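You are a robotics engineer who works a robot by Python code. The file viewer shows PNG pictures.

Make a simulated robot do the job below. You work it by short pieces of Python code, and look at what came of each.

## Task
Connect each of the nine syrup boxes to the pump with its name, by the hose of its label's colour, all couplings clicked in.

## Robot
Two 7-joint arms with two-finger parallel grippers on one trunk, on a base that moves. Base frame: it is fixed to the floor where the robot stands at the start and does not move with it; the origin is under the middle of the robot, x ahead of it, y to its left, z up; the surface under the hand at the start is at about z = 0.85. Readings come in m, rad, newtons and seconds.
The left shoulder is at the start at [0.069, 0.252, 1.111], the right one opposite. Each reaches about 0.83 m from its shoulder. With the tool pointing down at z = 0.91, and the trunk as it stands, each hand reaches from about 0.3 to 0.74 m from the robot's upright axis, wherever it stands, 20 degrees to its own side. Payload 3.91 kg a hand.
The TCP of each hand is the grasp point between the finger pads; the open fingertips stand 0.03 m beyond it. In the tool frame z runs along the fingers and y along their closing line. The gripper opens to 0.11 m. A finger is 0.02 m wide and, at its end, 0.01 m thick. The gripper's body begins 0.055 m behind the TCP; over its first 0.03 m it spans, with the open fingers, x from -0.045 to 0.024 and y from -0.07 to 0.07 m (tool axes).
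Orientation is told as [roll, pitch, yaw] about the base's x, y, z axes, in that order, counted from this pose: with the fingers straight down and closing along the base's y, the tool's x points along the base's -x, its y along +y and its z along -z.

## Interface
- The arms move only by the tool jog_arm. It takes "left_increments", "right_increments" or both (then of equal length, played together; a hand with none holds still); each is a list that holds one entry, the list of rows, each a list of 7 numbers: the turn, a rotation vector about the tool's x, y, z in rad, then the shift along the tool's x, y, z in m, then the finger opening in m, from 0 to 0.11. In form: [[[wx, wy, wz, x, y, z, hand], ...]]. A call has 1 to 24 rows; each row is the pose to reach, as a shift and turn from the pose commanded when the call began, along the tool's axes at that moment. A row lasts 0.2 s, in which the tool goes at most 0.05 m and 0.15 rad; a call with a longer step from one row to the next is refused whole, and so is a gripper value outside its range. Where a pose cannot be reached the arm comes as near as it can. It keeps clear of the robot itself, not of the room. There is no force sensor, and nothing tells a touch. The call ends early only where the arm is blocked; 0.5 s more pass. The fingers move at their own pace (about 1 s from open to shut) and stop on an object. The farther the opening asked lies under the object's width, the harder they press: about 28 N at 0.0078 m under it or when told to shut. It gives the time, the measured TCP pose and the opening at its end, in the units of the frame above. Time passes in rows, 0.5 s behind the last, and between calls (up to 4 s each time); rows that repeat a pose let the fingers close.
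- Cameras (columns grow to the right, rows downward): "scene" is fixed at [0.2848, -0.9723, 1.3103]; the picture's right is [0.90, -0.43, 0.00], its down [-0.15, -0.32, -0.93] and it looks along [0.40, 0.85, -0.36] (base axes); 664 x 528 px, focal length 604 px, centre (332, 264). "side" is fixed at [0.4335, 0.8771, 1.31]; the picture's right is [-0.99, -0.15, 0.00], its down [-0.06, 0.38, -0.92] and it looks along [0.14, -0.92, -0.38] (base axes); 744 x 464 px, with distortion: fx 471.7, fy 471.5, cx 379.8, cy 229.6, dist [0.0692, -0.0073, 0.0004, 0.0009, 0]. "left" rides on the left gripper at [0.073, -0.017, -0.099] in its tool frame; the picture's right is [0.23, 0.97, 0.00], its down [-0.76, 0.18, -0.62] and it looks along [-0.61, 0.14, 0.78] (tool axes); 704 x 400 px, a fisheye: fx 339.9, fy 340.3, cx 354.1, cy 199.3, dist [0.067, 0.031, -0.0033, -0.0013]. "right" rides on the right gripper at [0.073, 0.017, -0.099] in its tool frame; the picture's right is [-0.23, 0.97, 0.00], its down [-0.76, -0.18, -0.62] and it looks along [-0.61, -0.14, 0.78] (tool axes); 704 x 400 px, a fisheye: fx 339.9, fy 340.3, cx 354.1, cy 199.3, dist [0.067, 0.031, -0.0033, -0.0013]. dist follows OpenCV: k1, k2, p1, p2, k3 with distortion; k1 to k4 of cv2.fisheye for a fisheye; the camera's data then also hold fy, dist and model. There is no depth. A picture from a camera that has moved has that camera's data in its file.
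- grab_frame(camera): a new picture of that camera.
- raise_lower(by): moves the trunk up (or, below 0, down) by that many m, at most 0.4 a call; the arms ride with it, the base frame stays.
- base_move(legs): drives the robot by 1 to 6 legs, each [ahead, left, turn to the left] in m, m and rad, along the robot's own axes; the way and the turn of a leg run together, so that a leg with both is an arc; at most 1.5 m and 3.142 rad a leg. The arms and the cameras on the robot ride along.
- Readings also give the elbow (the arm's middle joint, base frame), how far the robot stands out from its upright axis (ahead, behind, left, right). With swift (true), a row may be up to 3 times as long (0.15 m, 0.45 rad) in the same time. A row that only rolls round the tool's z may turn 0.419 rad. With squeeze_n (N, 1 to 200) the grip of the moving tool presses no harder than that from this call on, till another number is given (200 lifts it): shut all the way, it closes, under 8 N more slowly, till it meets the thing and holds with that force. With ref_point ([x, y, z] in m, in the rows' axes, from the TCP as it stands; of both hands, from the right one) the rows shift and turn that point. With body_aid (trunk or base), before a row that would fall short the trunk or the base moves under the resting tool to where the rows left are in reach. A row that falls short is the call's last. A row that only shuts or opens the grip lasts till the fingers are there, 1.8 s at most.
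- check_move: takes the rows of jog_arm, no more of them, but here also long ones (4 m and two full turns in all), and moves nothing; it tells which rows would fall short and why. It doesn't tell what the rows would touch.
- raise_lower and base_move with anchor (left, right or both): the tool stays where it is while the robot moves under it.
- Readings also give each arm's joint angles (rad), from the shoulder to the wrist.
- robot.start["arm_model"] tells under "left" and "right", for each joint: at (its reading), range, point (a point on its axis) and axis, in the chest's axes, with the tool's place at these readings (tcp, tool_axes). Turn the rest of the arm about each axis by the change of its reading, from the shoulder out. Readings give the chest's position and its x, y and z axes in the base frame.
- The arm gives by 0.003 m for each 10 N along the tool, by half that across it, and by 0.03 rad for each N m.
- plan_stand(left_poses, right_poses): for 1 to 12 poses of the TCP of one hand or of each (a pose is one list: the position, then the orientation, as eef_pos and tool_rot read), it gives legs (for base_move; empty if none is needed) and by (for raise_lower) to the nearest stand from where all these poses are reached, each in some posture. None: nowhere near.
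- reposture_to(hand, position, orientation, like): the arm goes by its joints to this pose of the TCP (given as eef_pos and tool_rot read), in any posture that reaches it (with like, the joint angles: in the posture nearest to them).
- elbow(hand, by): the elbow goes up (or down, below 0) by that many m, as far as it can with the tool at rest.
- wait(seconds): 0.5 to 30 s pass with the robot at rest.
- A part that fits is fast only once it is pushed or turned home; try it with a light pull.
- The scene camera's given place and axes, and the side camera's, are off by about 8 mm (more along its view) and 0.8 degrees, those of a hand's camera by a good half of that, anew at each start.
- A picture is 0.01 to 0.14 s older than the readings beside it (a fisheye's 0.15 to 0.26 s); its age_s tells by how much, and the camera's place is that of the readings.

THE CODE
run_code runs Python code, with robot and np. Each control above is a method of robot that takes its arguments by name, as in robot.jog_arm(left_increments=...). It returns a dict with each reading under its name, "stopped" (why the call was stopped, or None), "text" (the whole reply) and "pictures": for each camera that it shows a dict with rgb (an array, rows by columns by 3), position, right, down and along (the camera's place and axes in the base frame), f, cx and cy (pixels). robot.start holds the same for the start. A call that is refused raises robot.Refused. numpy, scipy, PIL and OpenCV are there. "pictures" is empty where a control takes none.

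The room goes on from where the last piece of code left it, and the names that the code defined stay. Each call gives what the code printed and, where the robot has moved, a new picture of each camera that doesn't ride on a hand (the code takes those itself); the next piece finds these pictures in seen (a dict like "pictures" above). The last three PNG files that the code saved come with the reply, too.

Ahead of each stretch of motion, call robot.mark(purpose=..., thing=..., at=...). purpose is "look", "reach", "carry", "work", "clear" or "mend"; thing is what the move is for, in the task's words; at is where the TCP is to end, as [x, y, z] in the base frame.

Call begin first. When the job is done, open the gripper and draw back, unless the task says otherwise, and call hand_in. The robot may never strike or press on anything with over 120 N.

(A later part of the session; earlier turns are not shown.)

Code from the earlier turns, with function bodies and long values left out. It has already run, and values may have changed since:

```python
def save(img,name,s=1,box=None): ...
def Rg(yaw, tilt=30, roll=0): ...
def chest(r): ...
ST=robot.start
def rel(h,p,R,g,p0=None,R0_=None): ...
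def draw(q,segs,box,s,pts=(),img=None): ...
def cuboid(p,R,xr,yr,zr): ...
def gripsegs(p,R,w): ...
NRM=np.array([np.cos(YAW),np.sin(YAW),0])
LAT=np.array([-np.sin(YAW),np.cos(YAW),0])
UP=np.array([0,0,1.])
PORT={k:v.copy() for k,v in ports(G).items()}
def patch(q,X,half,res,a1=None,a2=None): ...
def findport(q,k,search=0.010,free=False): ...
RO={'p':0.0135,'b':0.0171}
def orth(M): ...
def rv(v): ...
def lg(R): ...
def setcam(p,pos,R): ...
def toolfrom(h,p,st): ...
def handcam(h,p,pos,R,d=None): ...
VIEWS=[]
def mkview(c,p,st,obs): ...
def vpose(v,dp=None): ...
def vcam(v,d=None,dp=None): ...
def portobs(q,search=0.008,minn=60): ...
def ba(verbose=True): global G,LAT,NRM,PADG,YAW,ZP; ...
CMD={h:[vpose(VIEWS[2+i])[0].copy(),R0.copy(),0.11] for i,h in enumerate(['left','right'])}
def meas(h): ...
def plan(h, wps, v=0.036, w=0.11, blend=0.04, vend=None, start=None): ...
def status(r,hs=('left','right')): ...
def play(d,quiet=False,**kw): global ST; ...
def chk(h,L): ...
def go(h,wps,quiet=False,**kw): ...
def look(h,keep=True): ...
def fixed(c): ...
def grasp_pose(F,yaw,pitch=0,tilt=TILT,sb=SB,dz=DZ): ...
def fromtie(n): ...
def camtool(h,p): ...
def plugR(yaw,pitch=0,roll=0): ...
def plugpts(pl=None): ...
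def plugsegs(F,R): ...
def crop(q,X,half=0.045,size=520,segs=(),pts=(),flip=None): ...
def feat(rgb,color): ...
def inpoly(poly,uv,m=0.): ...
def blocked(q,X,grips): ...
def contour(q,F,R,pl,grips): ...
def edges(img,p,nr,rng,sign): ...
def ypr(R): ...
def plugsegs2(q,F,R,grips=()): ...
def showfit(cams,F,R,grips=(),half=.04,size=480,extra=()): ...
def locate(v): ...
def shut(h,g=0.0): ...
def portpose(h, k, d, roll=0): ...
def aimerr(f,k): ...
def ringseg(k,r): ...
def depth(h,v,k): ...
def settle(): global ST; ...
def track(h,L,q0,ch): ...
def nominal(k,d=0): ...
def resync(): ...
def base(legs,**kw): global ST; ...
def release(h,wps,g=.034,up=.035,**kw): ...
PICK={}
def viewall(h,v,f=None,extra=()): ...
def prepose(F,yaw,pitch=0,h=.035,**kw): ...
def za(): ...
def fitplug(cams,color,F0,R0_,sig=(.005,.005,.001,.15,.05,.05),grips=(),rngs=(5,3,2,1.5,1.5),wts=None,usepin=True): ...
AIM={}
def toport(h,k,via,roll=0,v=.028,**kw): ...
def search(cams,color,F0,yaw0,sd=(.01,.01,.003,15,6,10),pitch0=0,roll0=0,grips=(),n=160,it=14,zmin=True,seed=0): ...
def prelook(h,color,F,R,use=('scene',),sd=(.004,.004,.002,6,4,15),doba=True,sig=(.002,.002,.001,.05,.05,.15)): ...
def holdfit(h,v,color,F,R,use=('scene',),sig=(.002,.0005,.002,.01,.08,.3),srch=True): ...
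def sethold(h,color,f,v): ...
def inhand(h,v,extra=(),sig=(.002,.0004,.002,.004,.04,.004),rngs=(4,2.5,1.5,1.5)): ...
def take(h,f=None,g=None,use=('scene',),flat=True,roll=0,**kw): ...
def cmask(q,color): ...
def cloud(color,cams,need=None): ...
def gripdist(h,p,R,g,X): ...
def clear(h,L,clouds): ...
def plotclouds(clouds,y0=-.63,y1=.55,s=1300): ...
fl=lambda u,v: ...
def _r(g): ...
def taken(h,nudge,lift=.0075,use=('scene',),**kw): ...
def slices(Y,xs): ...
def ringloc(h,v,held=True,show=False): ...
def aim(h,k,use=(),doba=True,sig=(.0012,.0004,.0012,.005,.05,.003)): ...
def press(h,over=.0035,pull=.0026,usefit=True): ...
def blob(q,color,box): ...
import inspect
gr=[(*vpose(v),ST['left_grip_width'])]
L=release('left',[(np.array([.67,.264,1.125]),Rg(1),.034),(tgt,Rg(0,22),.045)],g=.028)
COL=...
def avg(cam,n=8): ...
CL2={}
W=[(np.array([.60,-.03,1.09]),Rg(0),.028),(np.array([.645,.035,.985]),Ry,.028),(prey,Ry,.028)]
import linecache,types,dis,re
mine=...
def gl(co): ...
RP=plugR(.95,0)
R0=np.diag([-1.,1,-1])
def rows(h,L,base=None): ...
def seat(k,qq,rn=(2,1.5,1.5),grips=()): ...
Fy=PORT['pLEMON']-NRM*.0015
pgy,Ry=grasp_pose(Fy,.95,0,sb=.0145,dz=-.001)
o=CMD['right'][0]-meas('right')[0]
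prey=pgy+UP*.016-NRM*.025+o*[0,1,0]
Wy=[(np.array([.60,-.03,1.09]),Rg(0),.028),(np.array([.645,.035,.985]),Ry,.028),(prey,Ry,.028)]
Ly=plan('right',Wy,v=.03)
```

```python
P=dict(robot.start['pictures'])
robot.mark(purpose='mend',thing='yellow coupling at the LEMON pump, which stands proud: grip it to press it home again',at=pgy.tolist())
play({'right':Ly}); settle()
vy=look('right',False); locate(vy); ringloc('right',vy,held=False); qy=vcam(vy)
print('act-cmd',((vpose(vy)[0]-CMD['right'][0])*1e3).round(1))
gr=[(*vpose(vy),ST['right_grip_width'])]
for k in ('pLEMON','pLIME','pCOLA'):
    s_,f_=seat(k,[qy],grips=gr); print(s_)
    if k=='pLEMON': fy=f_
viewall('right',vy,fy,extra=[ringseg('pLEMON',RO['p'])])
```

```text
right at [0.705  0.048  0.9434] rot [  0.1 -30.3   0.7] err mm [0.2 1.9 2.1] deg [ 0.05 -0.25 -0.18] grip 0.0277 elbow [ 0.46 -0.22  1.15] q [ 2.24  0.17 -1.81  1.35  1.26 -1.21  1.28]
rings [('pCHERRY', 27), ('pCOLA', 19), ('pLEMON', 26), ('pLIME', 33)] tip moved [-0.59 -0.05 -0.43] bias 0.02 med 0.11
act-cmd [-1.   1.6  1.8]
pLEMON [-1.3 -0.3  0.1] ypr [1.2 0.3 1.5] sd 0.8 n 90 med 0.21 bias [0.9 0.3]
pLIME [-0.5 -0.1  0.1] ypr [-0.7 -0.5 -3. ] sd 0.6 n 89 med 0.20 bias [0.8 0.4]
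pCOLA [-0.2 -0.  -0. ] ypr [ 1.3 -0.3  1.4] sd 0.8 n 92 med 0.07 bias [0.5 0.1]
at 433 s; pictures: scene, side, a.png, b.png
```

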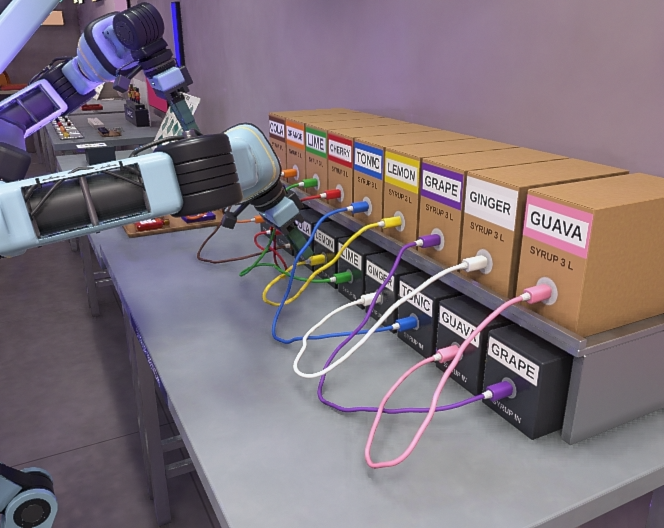

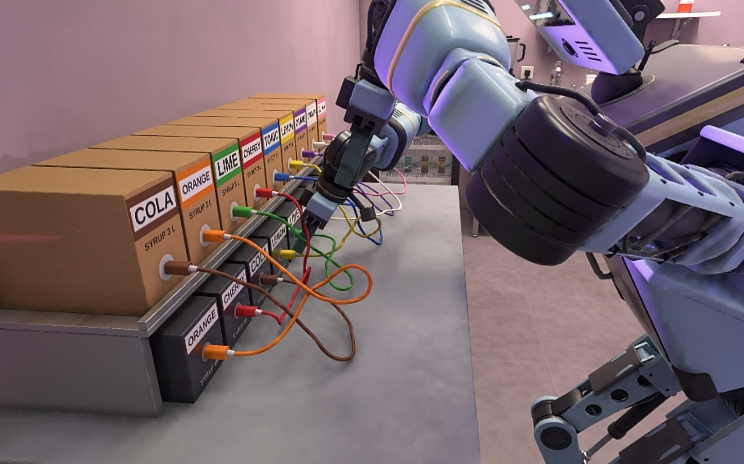

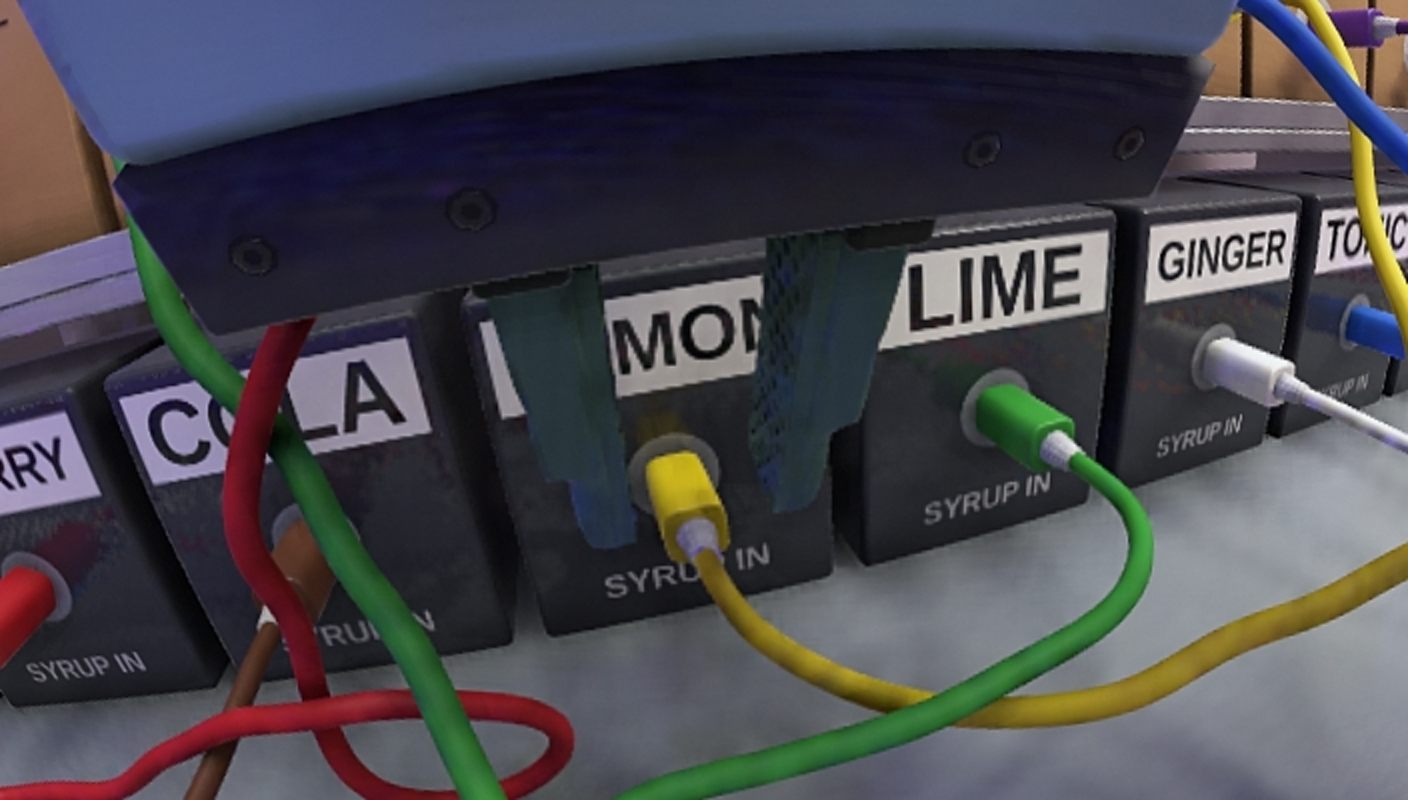

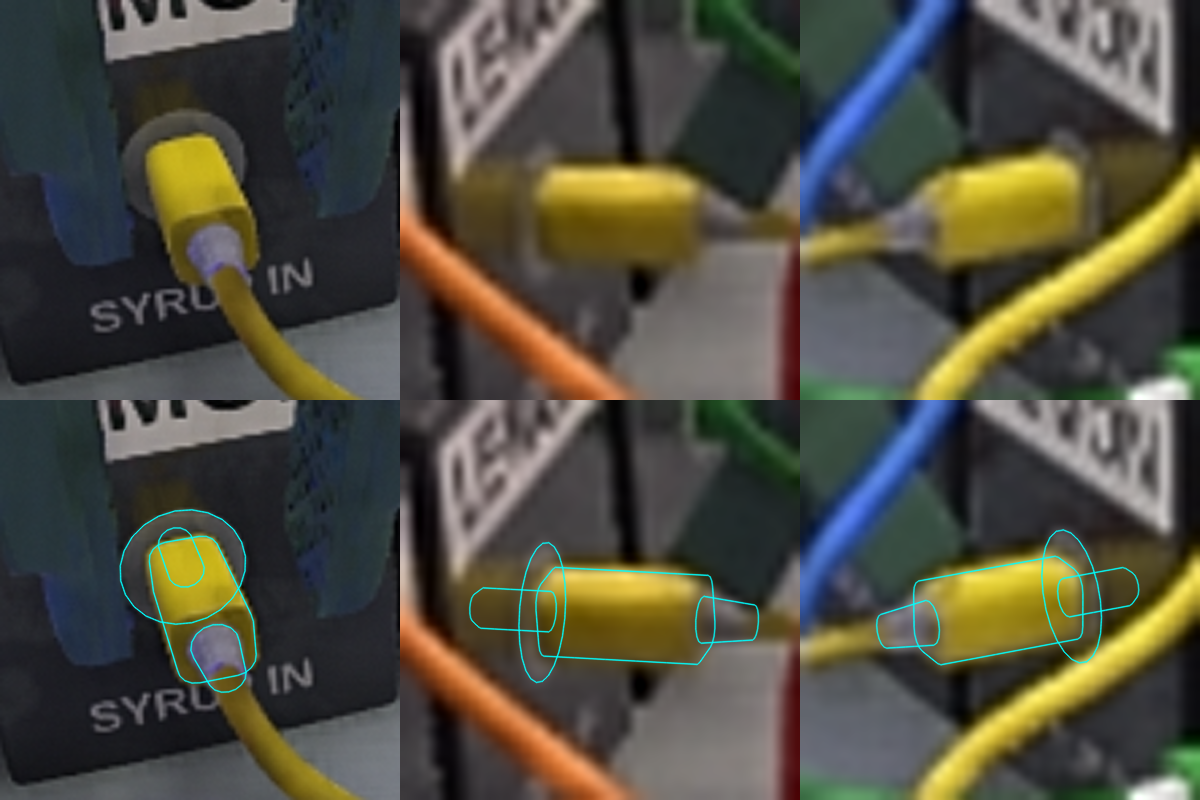

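```python
o=CMD['right'][0]-vpose(vy)[0]
Lg=plan('right',[(pgy+o-NRM*.008+UP*.006,Ry,.026),(pgy+o,Ry,.024)],v=.014,blend=.008)
play({'right':Lg+[(Lg[-1][0],Lg[-1][1],0.)]}); settle()
vg=look('right',False); locate(vg); ringloc('right',vg,held=True); qg=vcam(vg)
m0=meas('right')[0]; c0_=CMD['right'][0].copy()
print('tcp-aim',((vpose(vg)[0]-pgy)*1e3).round(1),'meas-cmd',((m0-c0_)*1e3).round(1),ST['right_grip_width'])
gr=[(*vpose(vg),ST['right_grip_width'])]; s_,fg=seat('pLEMON',[qg],grips=gr); print(s_)
viewall('right',vg,fg,extra=[ringseg('pLEMON',RO['p'])])
```

```text
right at [0.7303 0.0476 0.927 ] rot [  0.  -30.5   0.8] err mm [-0.4  1.2  3.5] deg [ 0.01 -0.54 -0.15] grip 0.0147 elbow [ 0.46 -0.2   1.14] q [ 2.19  0.12 -1.81  1.22  1.25 -1.17  1.2 ]
rings [('pCOLA', 19), ('pLEMON', 8), ('pLIME', 34), ('pGINGER', 32)] tip moved [-0.63  0.28 -0.14] bias 0.13 med 0.14
tcp-aim [-0.7 -0.2  1.4] meas-cmd [-0.4  1.2  3.5] 0.0147
pLEMON [-1.2  0.   0.1] ypr [ 2.1  0.6 -0.2] sd 0.8 n 81 med 0.21 bias [1.  0.6]
at 435 s; pictures: scene, side, a.png, b.png
```

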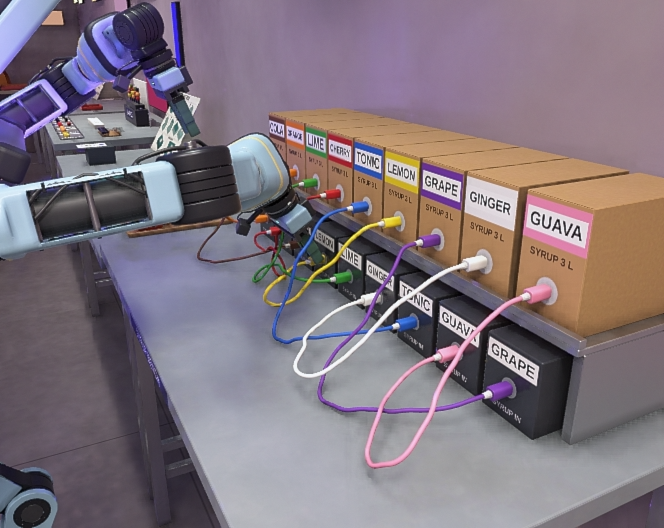

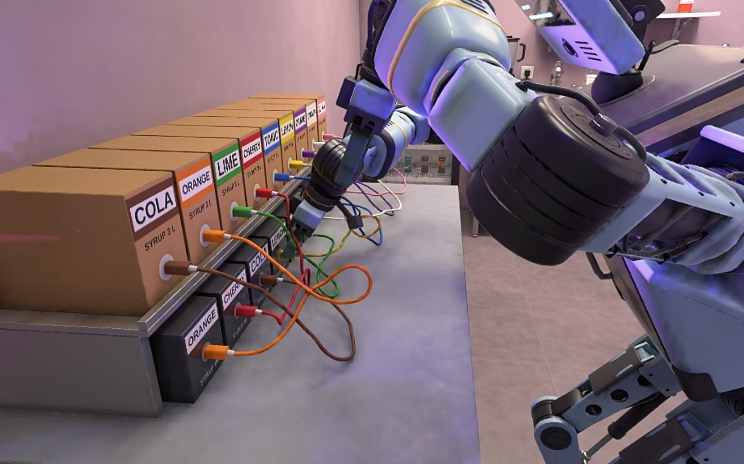

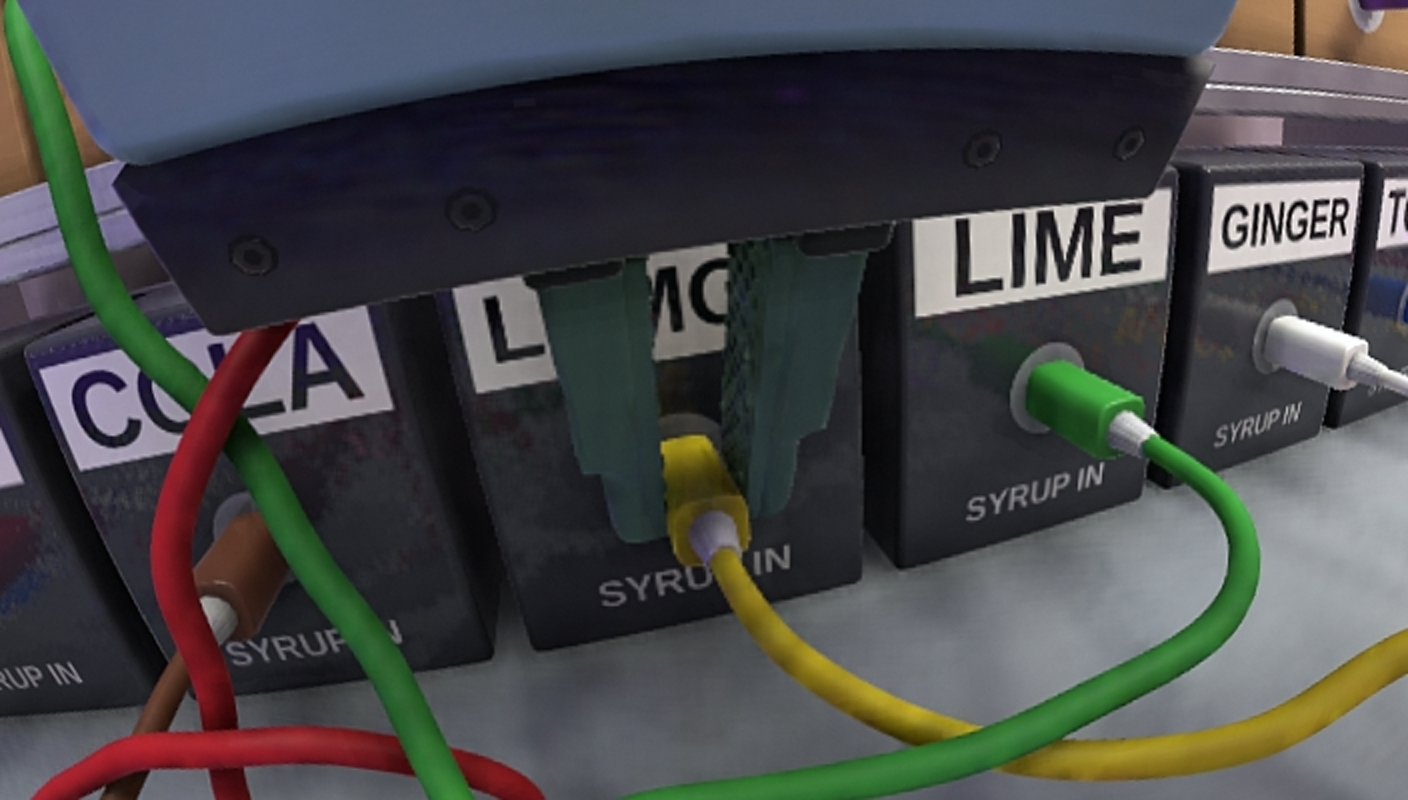

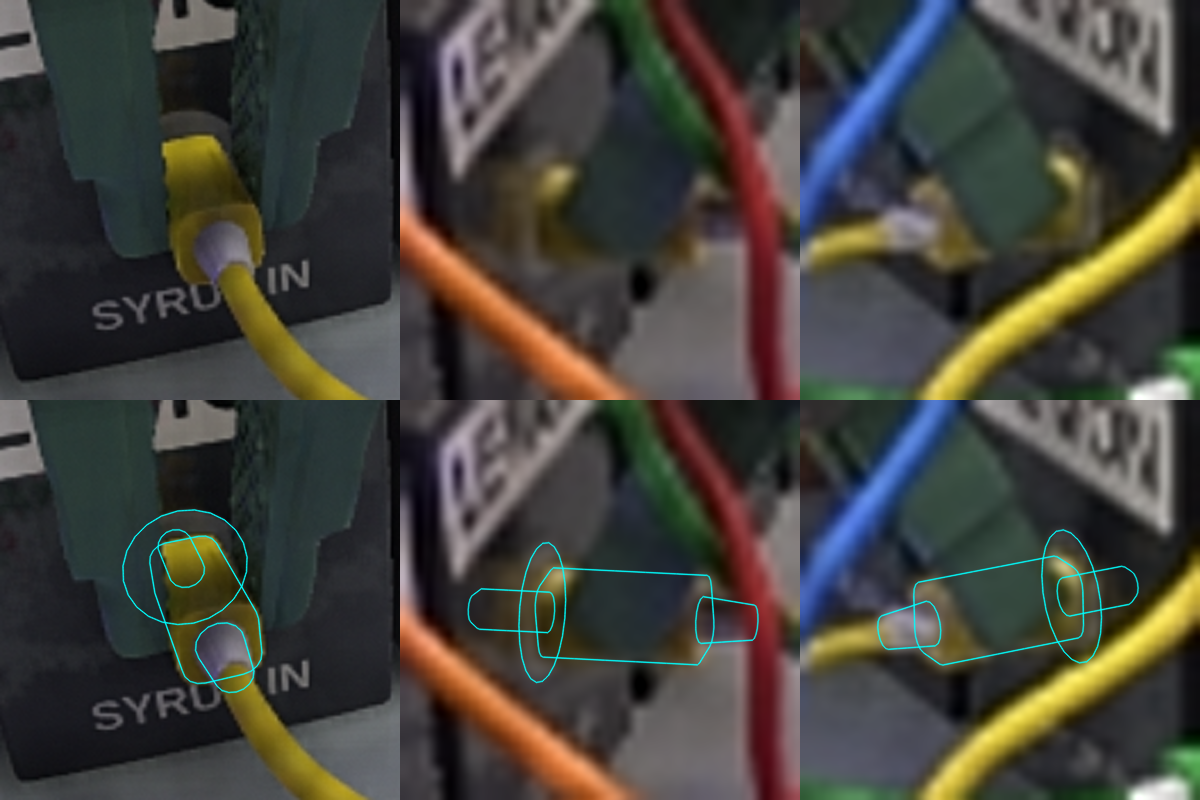

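```python
AX=np.c_[NRM,LAT,UP]
robot.mark(purpose='work',thing='press the yellow coupling home in the LEMON pump and try it with a light pull',at=(m0+NRM*.0013).tolist())
play({'right':plan('right',[(c0_+NRM*.0052,None,0)],v=.004)},quiet=True); settle()
m1=meas('right')[0]; v1=look('right',False); locate(v1); ringloc('right',v1,held=True)
print('reading moved',((m1-m0)@AX*1e3).round(1),'by rings',((vpose(v1)[0]-vpose(vg)[0])@AX*1e3).round(1))
gr=[(*vpose(v1),ST['right_grip_width'])]; s_,f1=seat('pLEMON',[vcam(v1)],grips=gr); print(s_)
viewall('right',v1,f1,extra=[ringseg('pLEMON',RO['p'])])
```

```text
rings [('pCOLA', 16), ('pLEMON', 7), ('pLIME', 33), ('pGINGER', 34)] tip moved [-0.41  0.22 -0.04] bias 0.11 med 0.09
reading moved [ 0.8 -0.2  0.4] by rings [1.6 0.4 0.3]
pLEMON [0.1 0.  0.1] ypr [ 1.4  0.2 -0.2] sd 0.8 n 83 med 0.19 bias [1.  0.5]
at 437 s; pictures: scene, side, a.png, b.png
```

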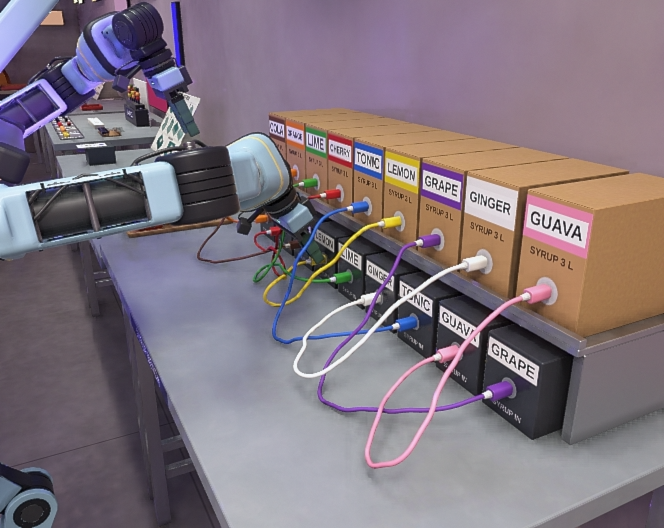

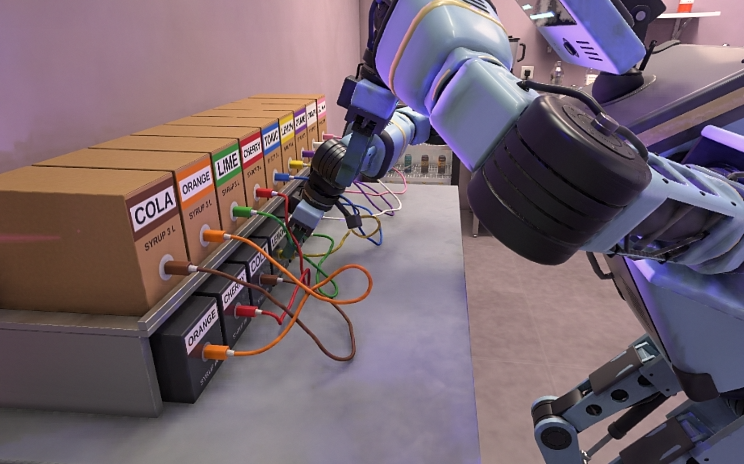

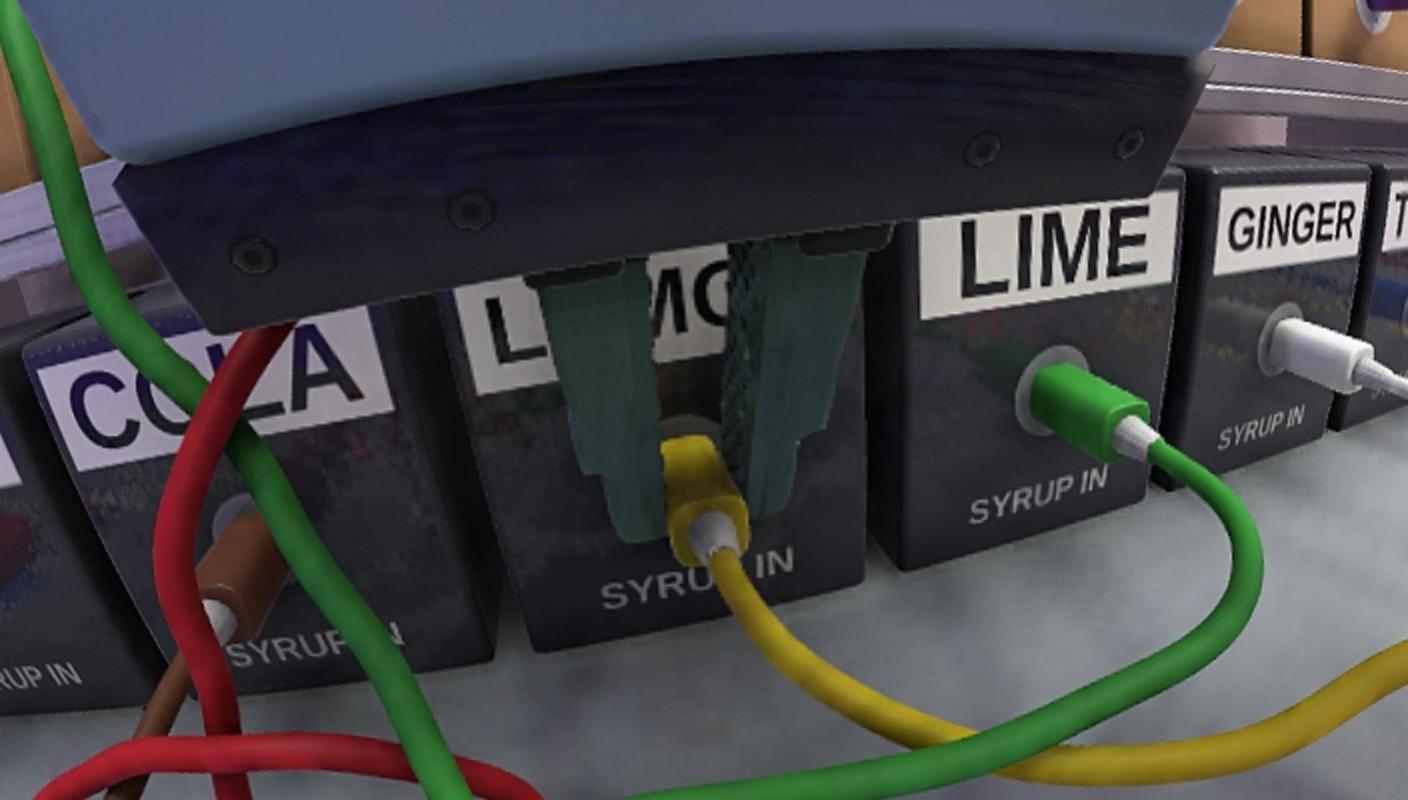

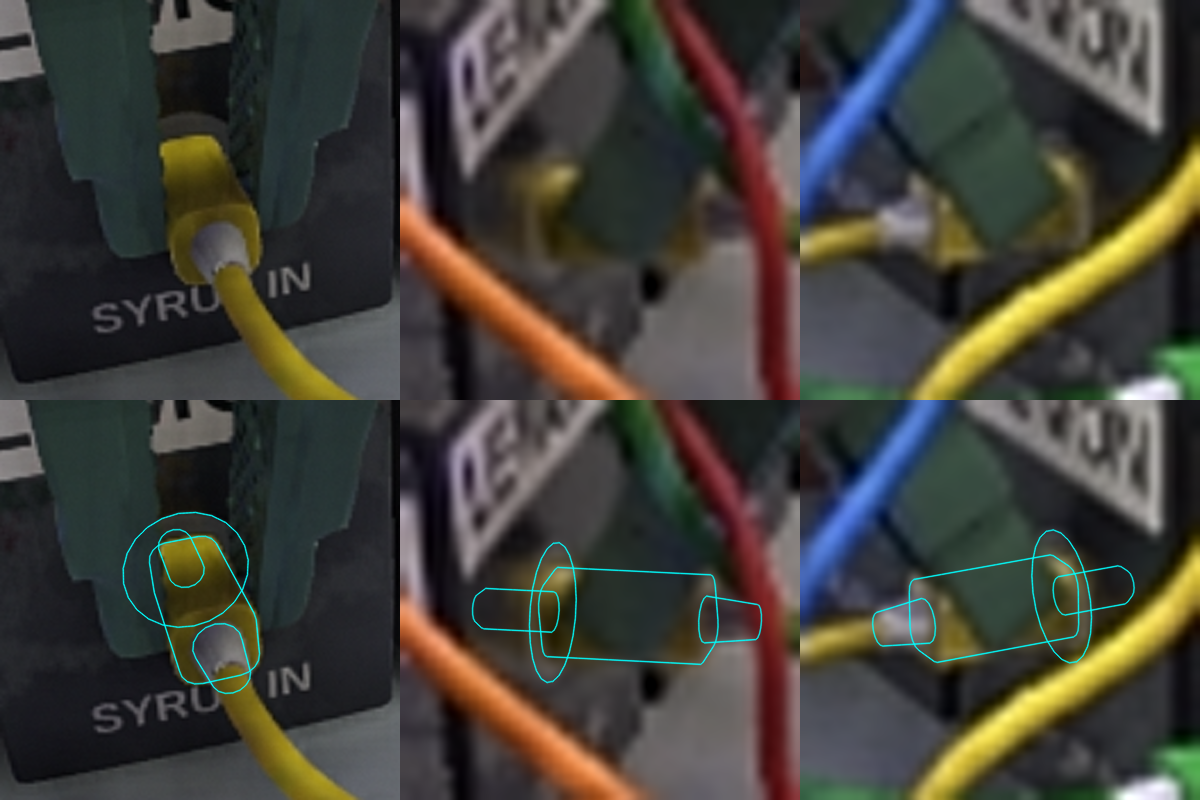

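```python
play({'right':plan('right',[(c0_-NRM*.0013,None,0)],v=.004)},quiet=True); settle()
m2=meas('right')[0]; v2=look('right',False); locate(v2); ringloc('right',v2,held=True)
print('reading from baseline',((m2-m0)@AX*1e3).round(1),'by rings',((vpose(v2)[0]-vpose(vg)[0])@AX*1e3).round(1))
gr=[(*vpose(v2),ST['right_grip_width'])]; s_,f2=seat('pLEMON',[vcam(v2)],grips=gr); print(s_)
viewall('right',v2,f2,extra=[ringseg('pLEMON',RO['p'])])
```

```text
rings [('pCOLA', 21), ('pLEMON', 8), ('pLIME', 33), ('pGINGER', 34)] tip moved [-0.28 -0.31  0.08] bias 0.16 med 0.13
reading from baseline [0.2 0.7 0. ] by rings [ 1.   0.1 -0.2]
pLEMON [-0.3  0.1  0.1] ypr [ 1.4  0.7 -0.9] sd 0.8 n 81 med 0.21 bias [1.1 0.6]
at 438 s; pictures: scene, side, a.png, b.png
```

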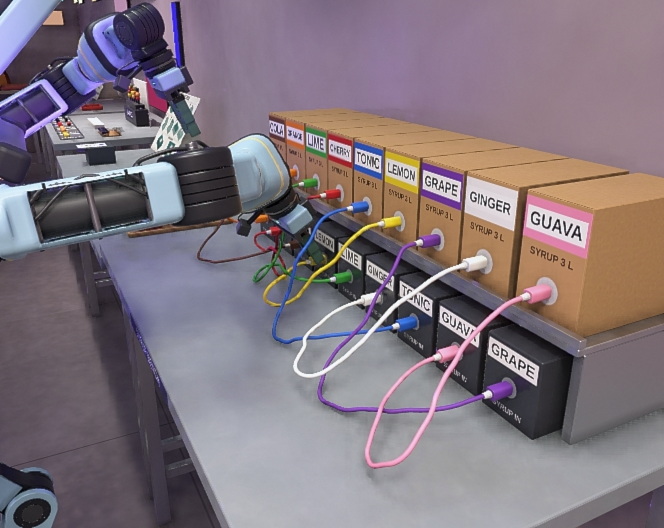

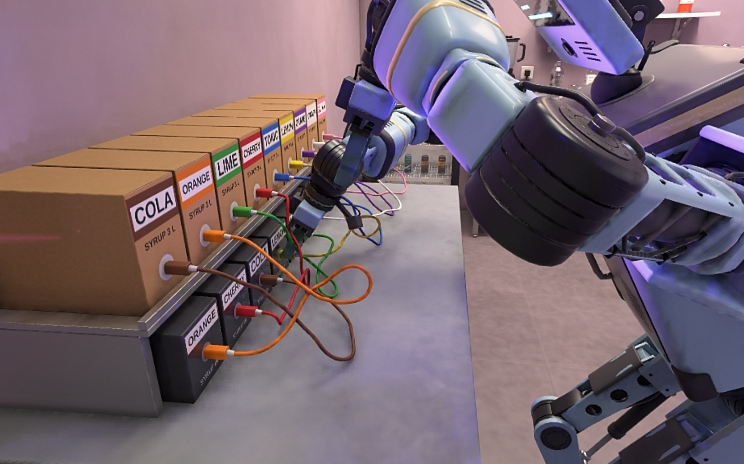

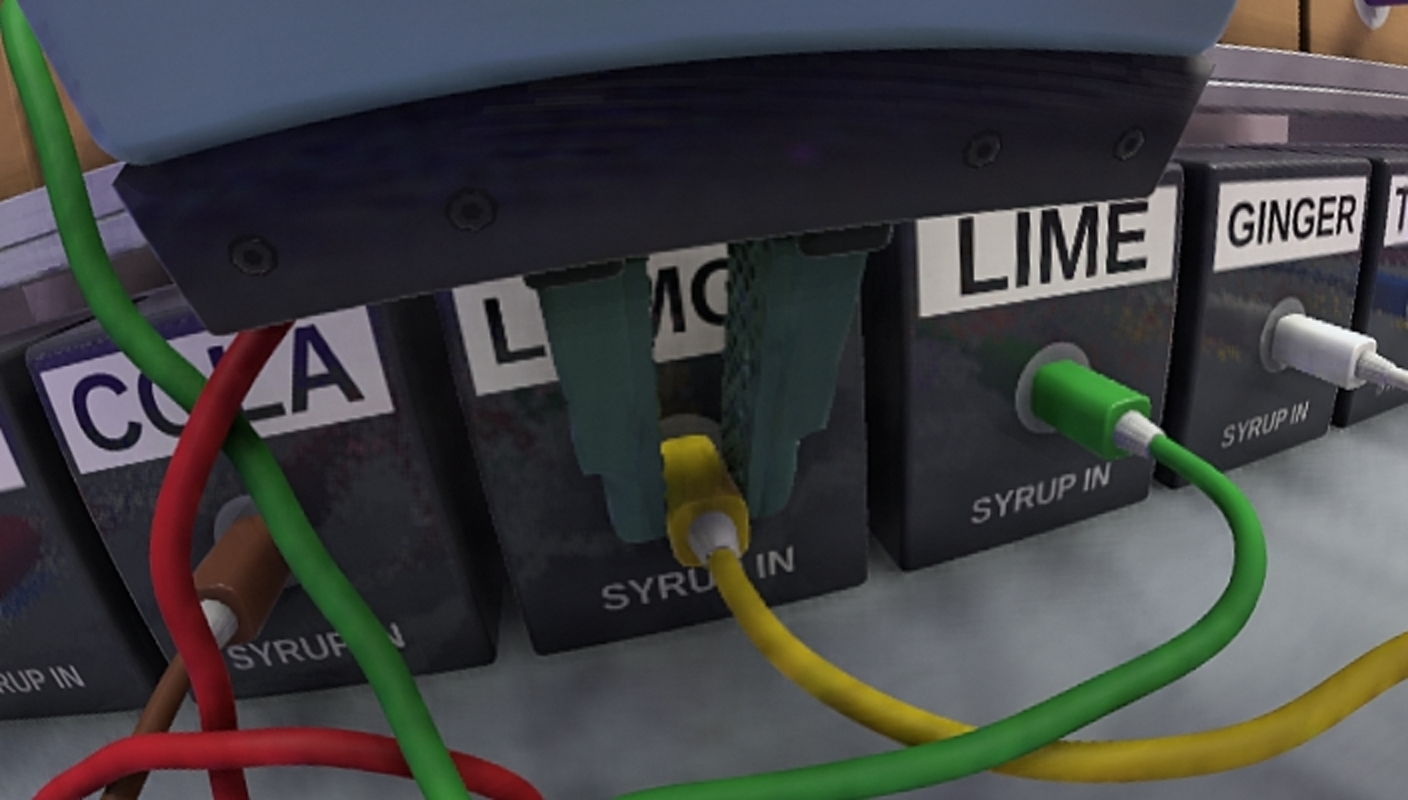

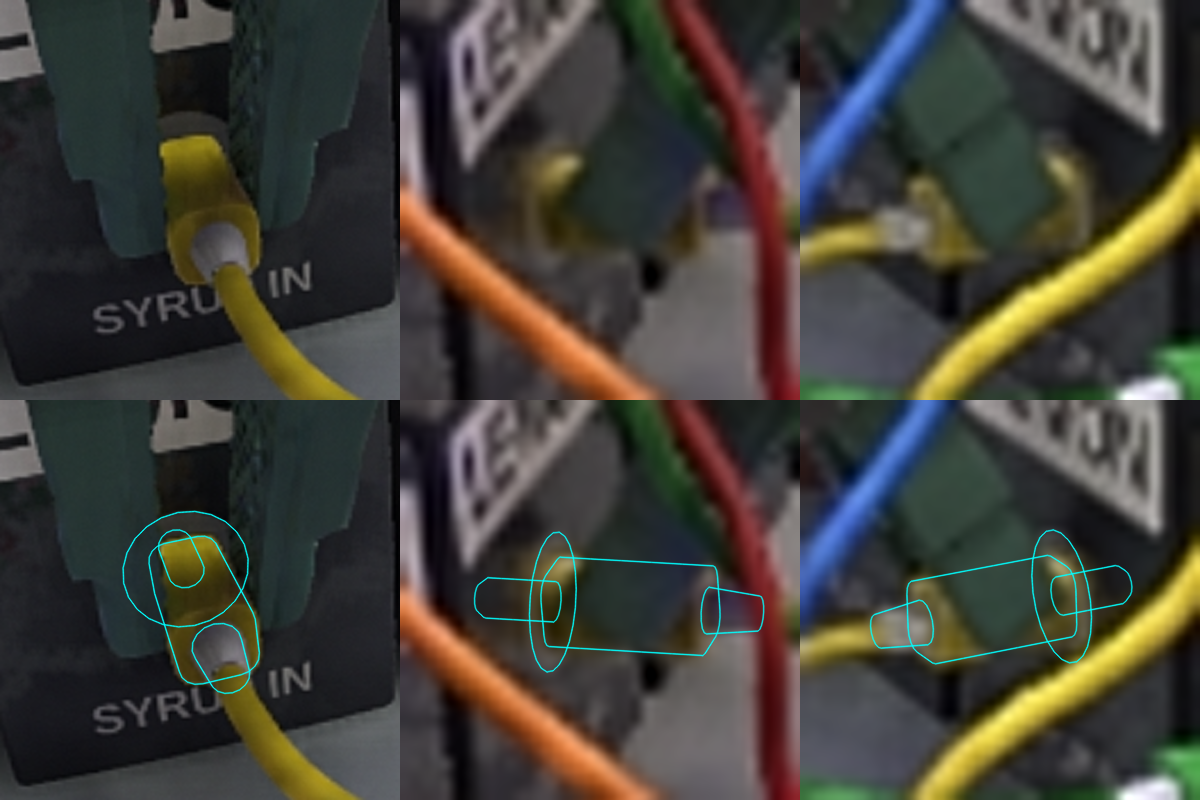

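```python
prs=[(VIEWS[13],'pLIME'),(VIEWS[15],'pGRAPE'),(VIEWS[13],'pLEMON'),(VIEWS[14],'pLIME'),(AIM['right']['v'],'pGRAPE')]
save(np.concatenate([showfit([vcam(x)],PORT[k],RP,size=360,half=.028,extra=[ringseg(k,RO['p'])]) for x,k in prs],1),'a.png')
for x,k in prs: print(seat(k,[vcam(x)])[0],(vcam(x)['position']-PORT[k]).round(3))
for n_,x in (('vy',vy),('vg',vg),('v1',v1),('v2',v2)):
    print(n_,[ (k,round(float((seat(k,[vcam(x)])[1]['F']-PORT[k])@NRM*1e3),1)) for k in ('pLIME','pGINGER')])
print('pickR',seat('pGRAPE',[vcam(PICK['right']['v'])])[0])
qs3=avg('scene')
kk=['pLIME','pGINGER','pTONIC','pGUAVA','pGRAPE','bTONIC','bLEMON','bGRAPE','bGINGER','bGUAVA']
for k in kk: print('scene',seat(k,[qs3])[0])
save(np.concatenate([showfit([qs3],PORT[k],RP,size=360,half=.028,extra=[ringseg(k,RO[k[0]])]) for k in ('pLIME','pTONIC','pGUAVA','pGRAPE','bGRAPE')],1),'b.png')
```

```text
pLIME [-0.4 -0.  -0. ] ypr [ 1.  -0.5  0. ] sd 0.4 n 85 med 0.21 bias [ 0.6 -0.4] [-0.142  0.228  0.205]
pGRAPE [-0.9 -0.1  0. ] ypr [ 0.8  0.2 -0. ] sd 0.4 n 85 med 0.26 bias [ 0.5 -0.3] [-0.142  0.227  0.204]
pLEMON [-1.8 -0.2  0.1] ypr [ 1.  -0.2  1.9] sd 0.4 n 61 med 0.20 bias [ 1.  -0.1] [-0.14   0.121  0.205]
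pLIME [-0.5 -0.1  0. ] ypr [ 0.5 -0.6  0.4] sd 0.4 n 72 med 0.14 bias [0.7 0. ] [-0.139  0.121  0.207]
pGRAPE [-1.3 -0.  -0. ] ypr [ 0.4 -0.2 -0. ] sd 0.4 n 56 med 0.14 bias [0.8 0. ] [-0.138  0.121  0.201]
vy [('pLIME', -0.5), ('pGINGER', -1.5)]
vg [('pLIME', -0.1), ('pGINGER', -1.3)]
v1 [('pLIME', -0.2), ('pGINGER', -1.3)]
v2 [('pLIME', -0.2), ('pGINGER', -1.3)]
pickR pGRAPE [ 0.8  0.1 -0.1] ypr [ 0.7  0.4 -2.1] sd 0.7 n 78 med 0.22 bias [0.7 0.2]
scene pLIME [-1.7  0.1  0.1] ypr [ 0.9 -0.5  1. ] sd 0.9 n 37 med 0.24 bias [0.5 0.1]
scene pGINGER [-1.3  0.   0. ] ypr [1.1 0.3 0.7] sd 0.8 n 31 med 0.20 bias [0.3 0. ]
scene pTONIC [-1.1  0.   0.1] ypr [ 1.2 -0.3  0.7] sd 0.7 n 45 med 0.31 bias [0.6 0.1]
scene pGUAVA [-0.5  0.1  0.1] ypr [0.9 0.1 0.4] sd 0.9 n 50 med 0.38 bias [1.1 0.1]
scene pGRAPE [-1.4  0.1  0.1] ypr [ 1.  -0.6  1.1] sd 0.6 n 56 med 0.16 bias [0.6 0.1]
scene bTONIC [-1.8  0.   0.1] ypr [ 1.  -0.2  1.2] sd 0.9 n 38 med 0.21 bias [ 0.3 -0. ]
scene bLEMON [-1.6  0.1  0.1] ypr [ 0.6 -0.8  0.2] sd 0.9 n 41 med 0.34 bias [ 0.1 -0.2]
scene bGRAPE [-0.5  0.  -0. ] ypr [1.2 0.  0.2] sd 0.7 n 47 med 0.15 bias [0.1 0.1]
scene bGINGER [-1.4  0.1  0.1] ypr [1.2 0.4 0.5] sd 0.8 n 40 med 0.15 bias [0.1 0. ]
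scene bGUAVA [-1.  -0.1 -0.1] ypr [1.6 0.8 1.7] sd 0.8 n 58 med 0.13 bias [ 0.7 -0.1]
at 438 s; pictures: a.png, b.png
```

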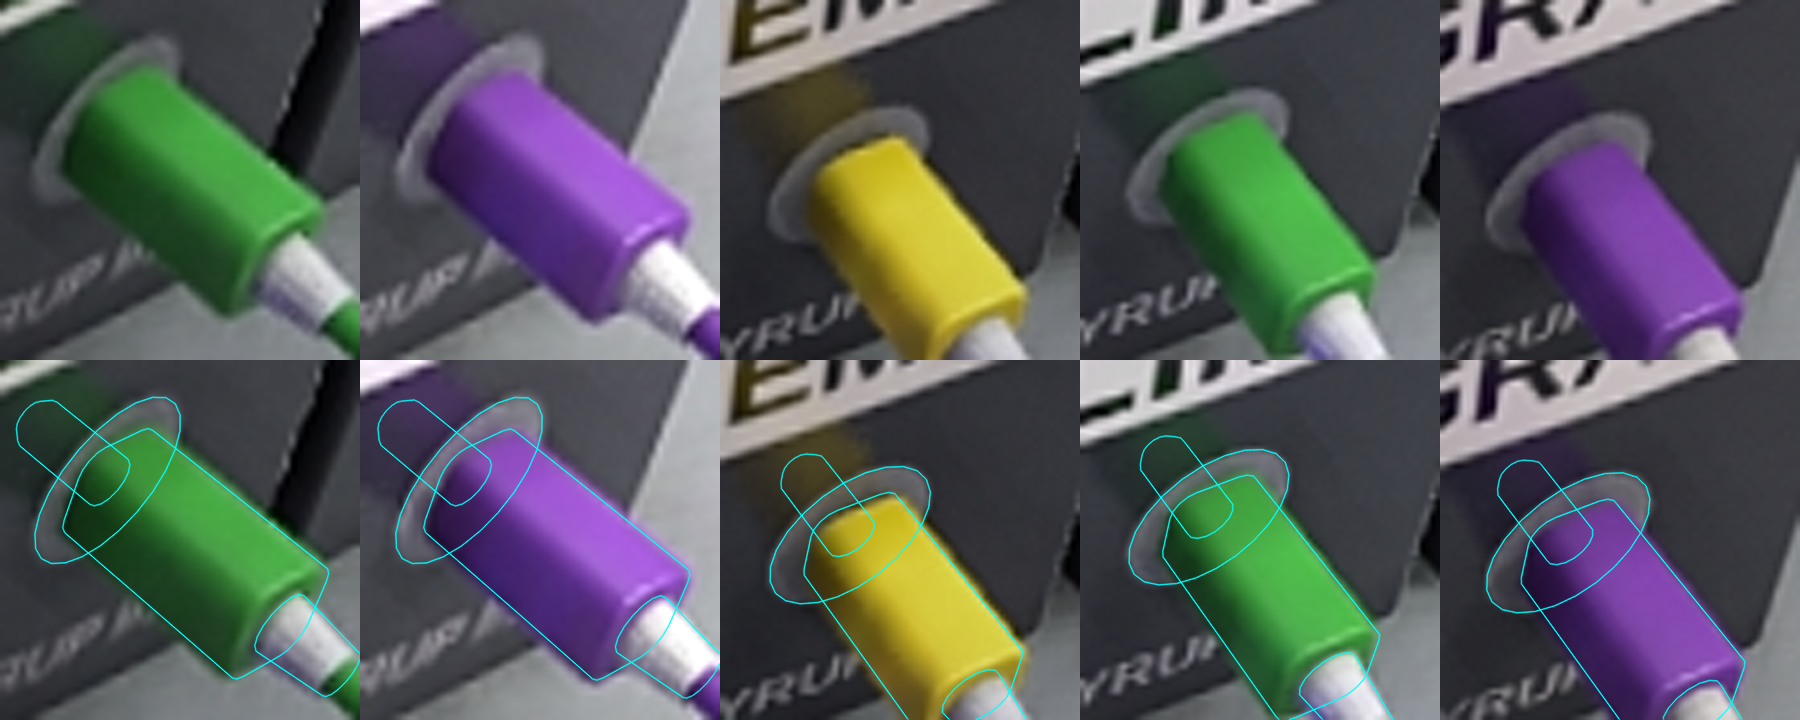

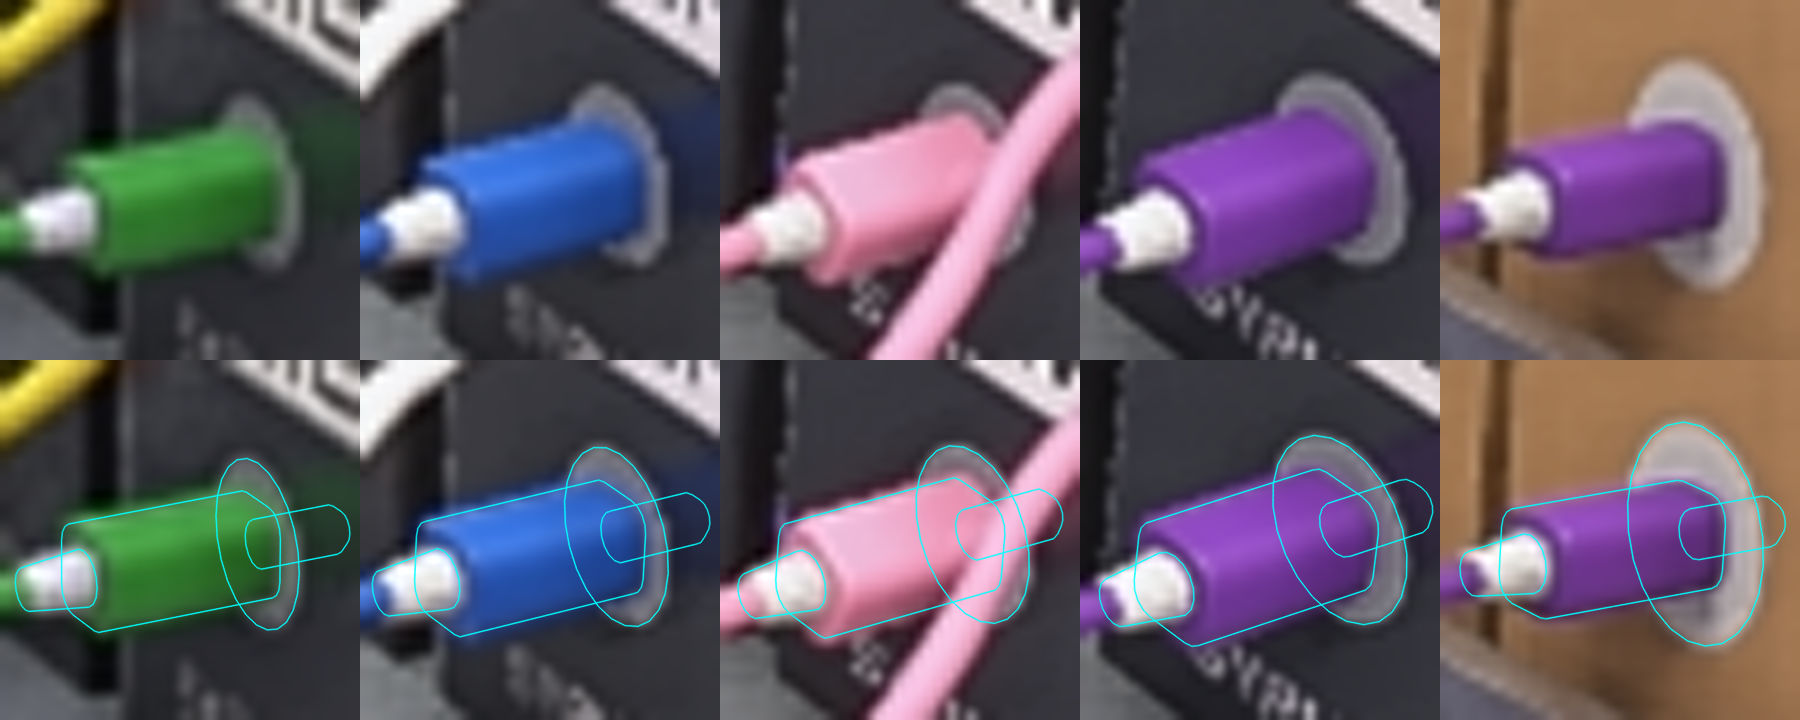

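```python
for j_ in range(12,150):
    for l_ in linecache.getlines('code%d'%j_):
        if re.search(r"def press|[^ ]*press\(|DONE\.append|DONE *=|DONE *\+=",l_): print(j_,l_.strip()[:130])
prs=[(vg,'pLIME'),(vg,'pGINGER'),(vy,'pGINGER'),(vy,'pCHERRY')]
save(np.concatenate([showfit([vcam(x)],PORT[k],RP,size=450,half=.028,extra=[ringseg(k,RO['p'])]) for x,k in prs],1),'a.png')
```

```text
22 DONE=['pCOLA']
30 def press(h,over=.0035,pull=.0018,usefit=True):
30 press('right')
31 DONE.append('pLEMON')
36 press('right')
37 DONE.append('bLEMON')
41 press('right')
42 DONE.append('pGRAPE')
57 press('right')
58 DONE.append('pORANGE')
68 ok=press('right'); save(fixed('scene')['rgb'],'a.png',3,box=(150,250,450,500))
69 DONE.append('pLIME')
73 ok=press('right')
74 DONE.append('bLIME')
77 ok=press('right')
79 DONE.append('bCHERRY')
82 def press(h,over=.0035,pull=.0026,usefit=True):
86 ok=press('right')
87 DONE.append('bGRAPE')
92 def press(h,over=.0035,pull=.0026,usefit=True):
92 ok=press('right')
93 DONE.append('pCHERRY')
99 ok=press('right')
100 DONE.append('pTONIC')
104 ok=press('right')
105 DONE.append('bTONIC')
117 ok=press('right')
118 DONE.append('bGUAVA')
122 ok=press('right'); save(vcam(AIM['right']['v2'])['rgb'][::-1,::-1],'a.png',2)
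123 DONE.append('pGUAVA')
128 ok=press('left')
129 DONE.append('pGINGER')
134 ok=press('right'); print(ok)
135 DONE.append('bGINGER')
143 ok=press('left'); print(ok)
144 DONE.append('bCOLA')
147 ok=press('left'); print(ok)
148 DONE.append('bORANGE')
at 438 s; pictures: a.png
```

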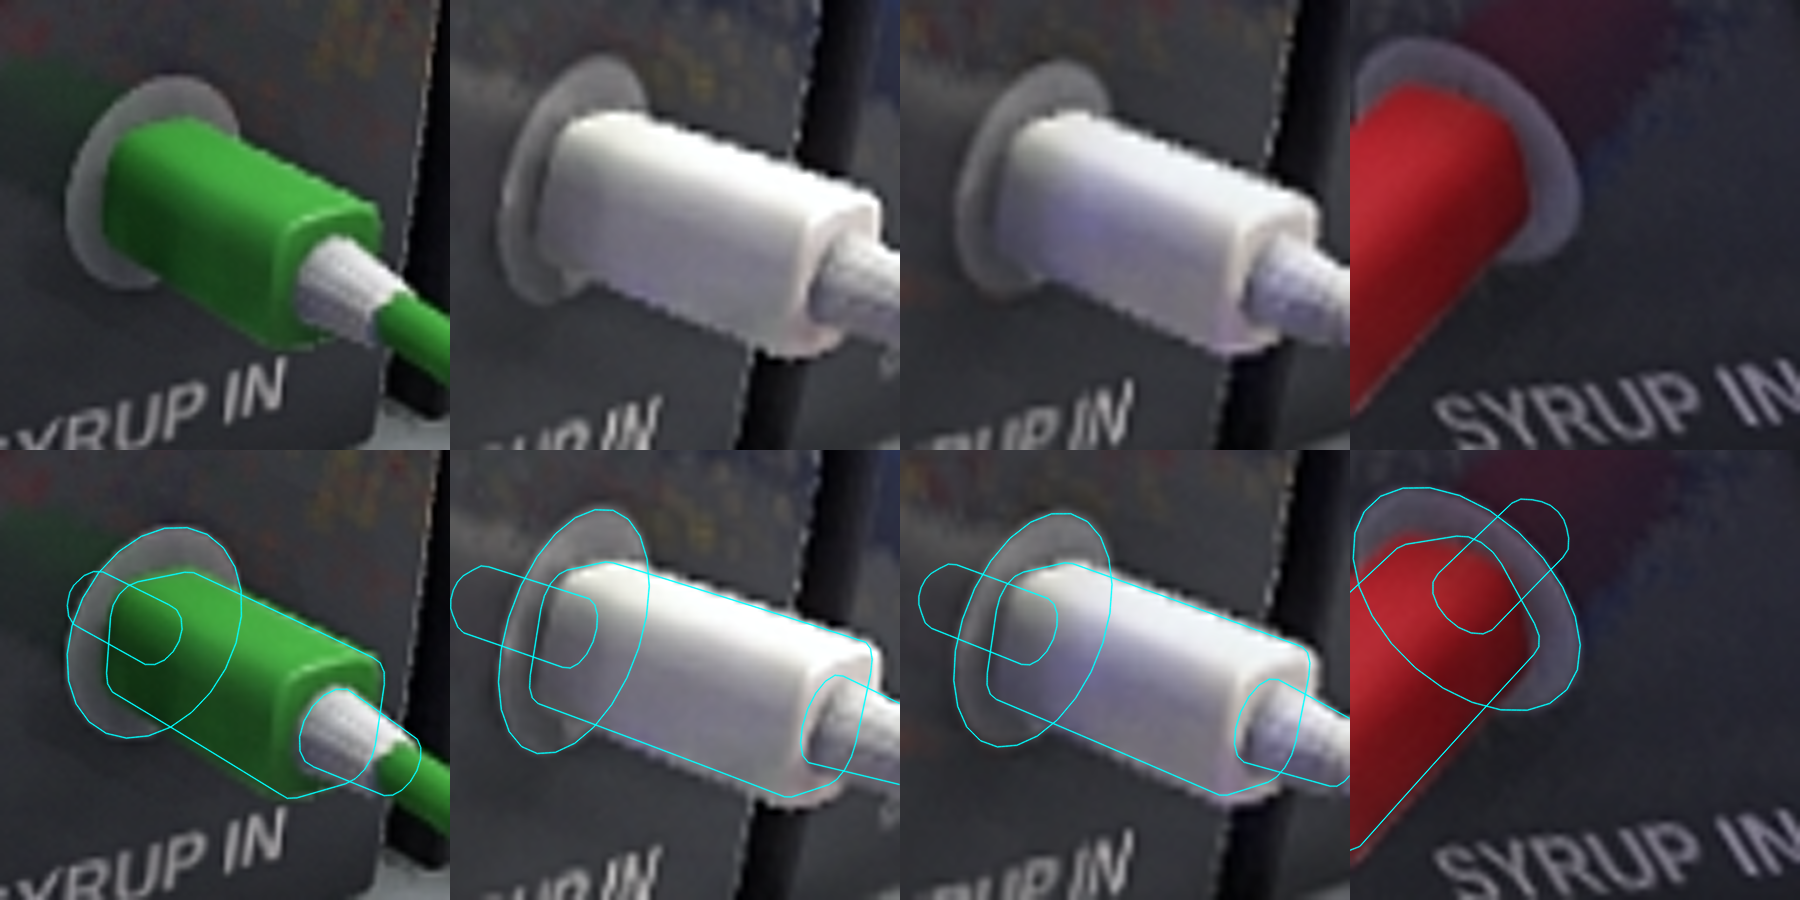

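```python
ST=robot.wait(seconds=4)
m3=meas('right')[0]; v3=look('right',False); locate(v3); ringloc('right',v3,held=True)
print('reading from baseline',((m3-m0)@AX*1e3).round(1),'by rings',((vpose(v3)[0]-vpose(vg)[0])@AX*1e3).round(1),'meas-cmd',((m3-CMD['right'][0])@AX*1e3).round(1))
gr=[(*vpose(v3),ST['right_grip_width'])]
for k in ('pLEMON','pLIME','pGINGER'): print(seat(k,[vcam(v3)],grips=gr)[0])
```

```text
rings [('pCOLA', 21), ('pLEMON', 9), ('pLIME', 34), ('pGINGER', 33)] tip moved [-0.23 -0.07  0.  ] bias 0.13 med 0.14
reading from baseline [0.2 0.7 0. ] by rings [ 1.1  0.1 -0.3] meas-cmd [1.1 1.9 3.5]
pLEMON [-0.3  0.1  0.1] ypr [ 1.3  0.8 -1.2] sd 0.8 n 82 med 0.24 bias [1.1 0.6]
pLIME [-0.1  0.  -0. ] ypr [-0.2 -0.2 -1.8] sd 0.5 n 96 med 0.23 bias [0.8 0.4]
pGINGER [-1.4 -0.   0. ] ypr [ 0.4  0.9 -5.1] sd 0.4 n 62 med 0.18 bias [0.6 0. ]
at 442 s; pictures: scene, side
```

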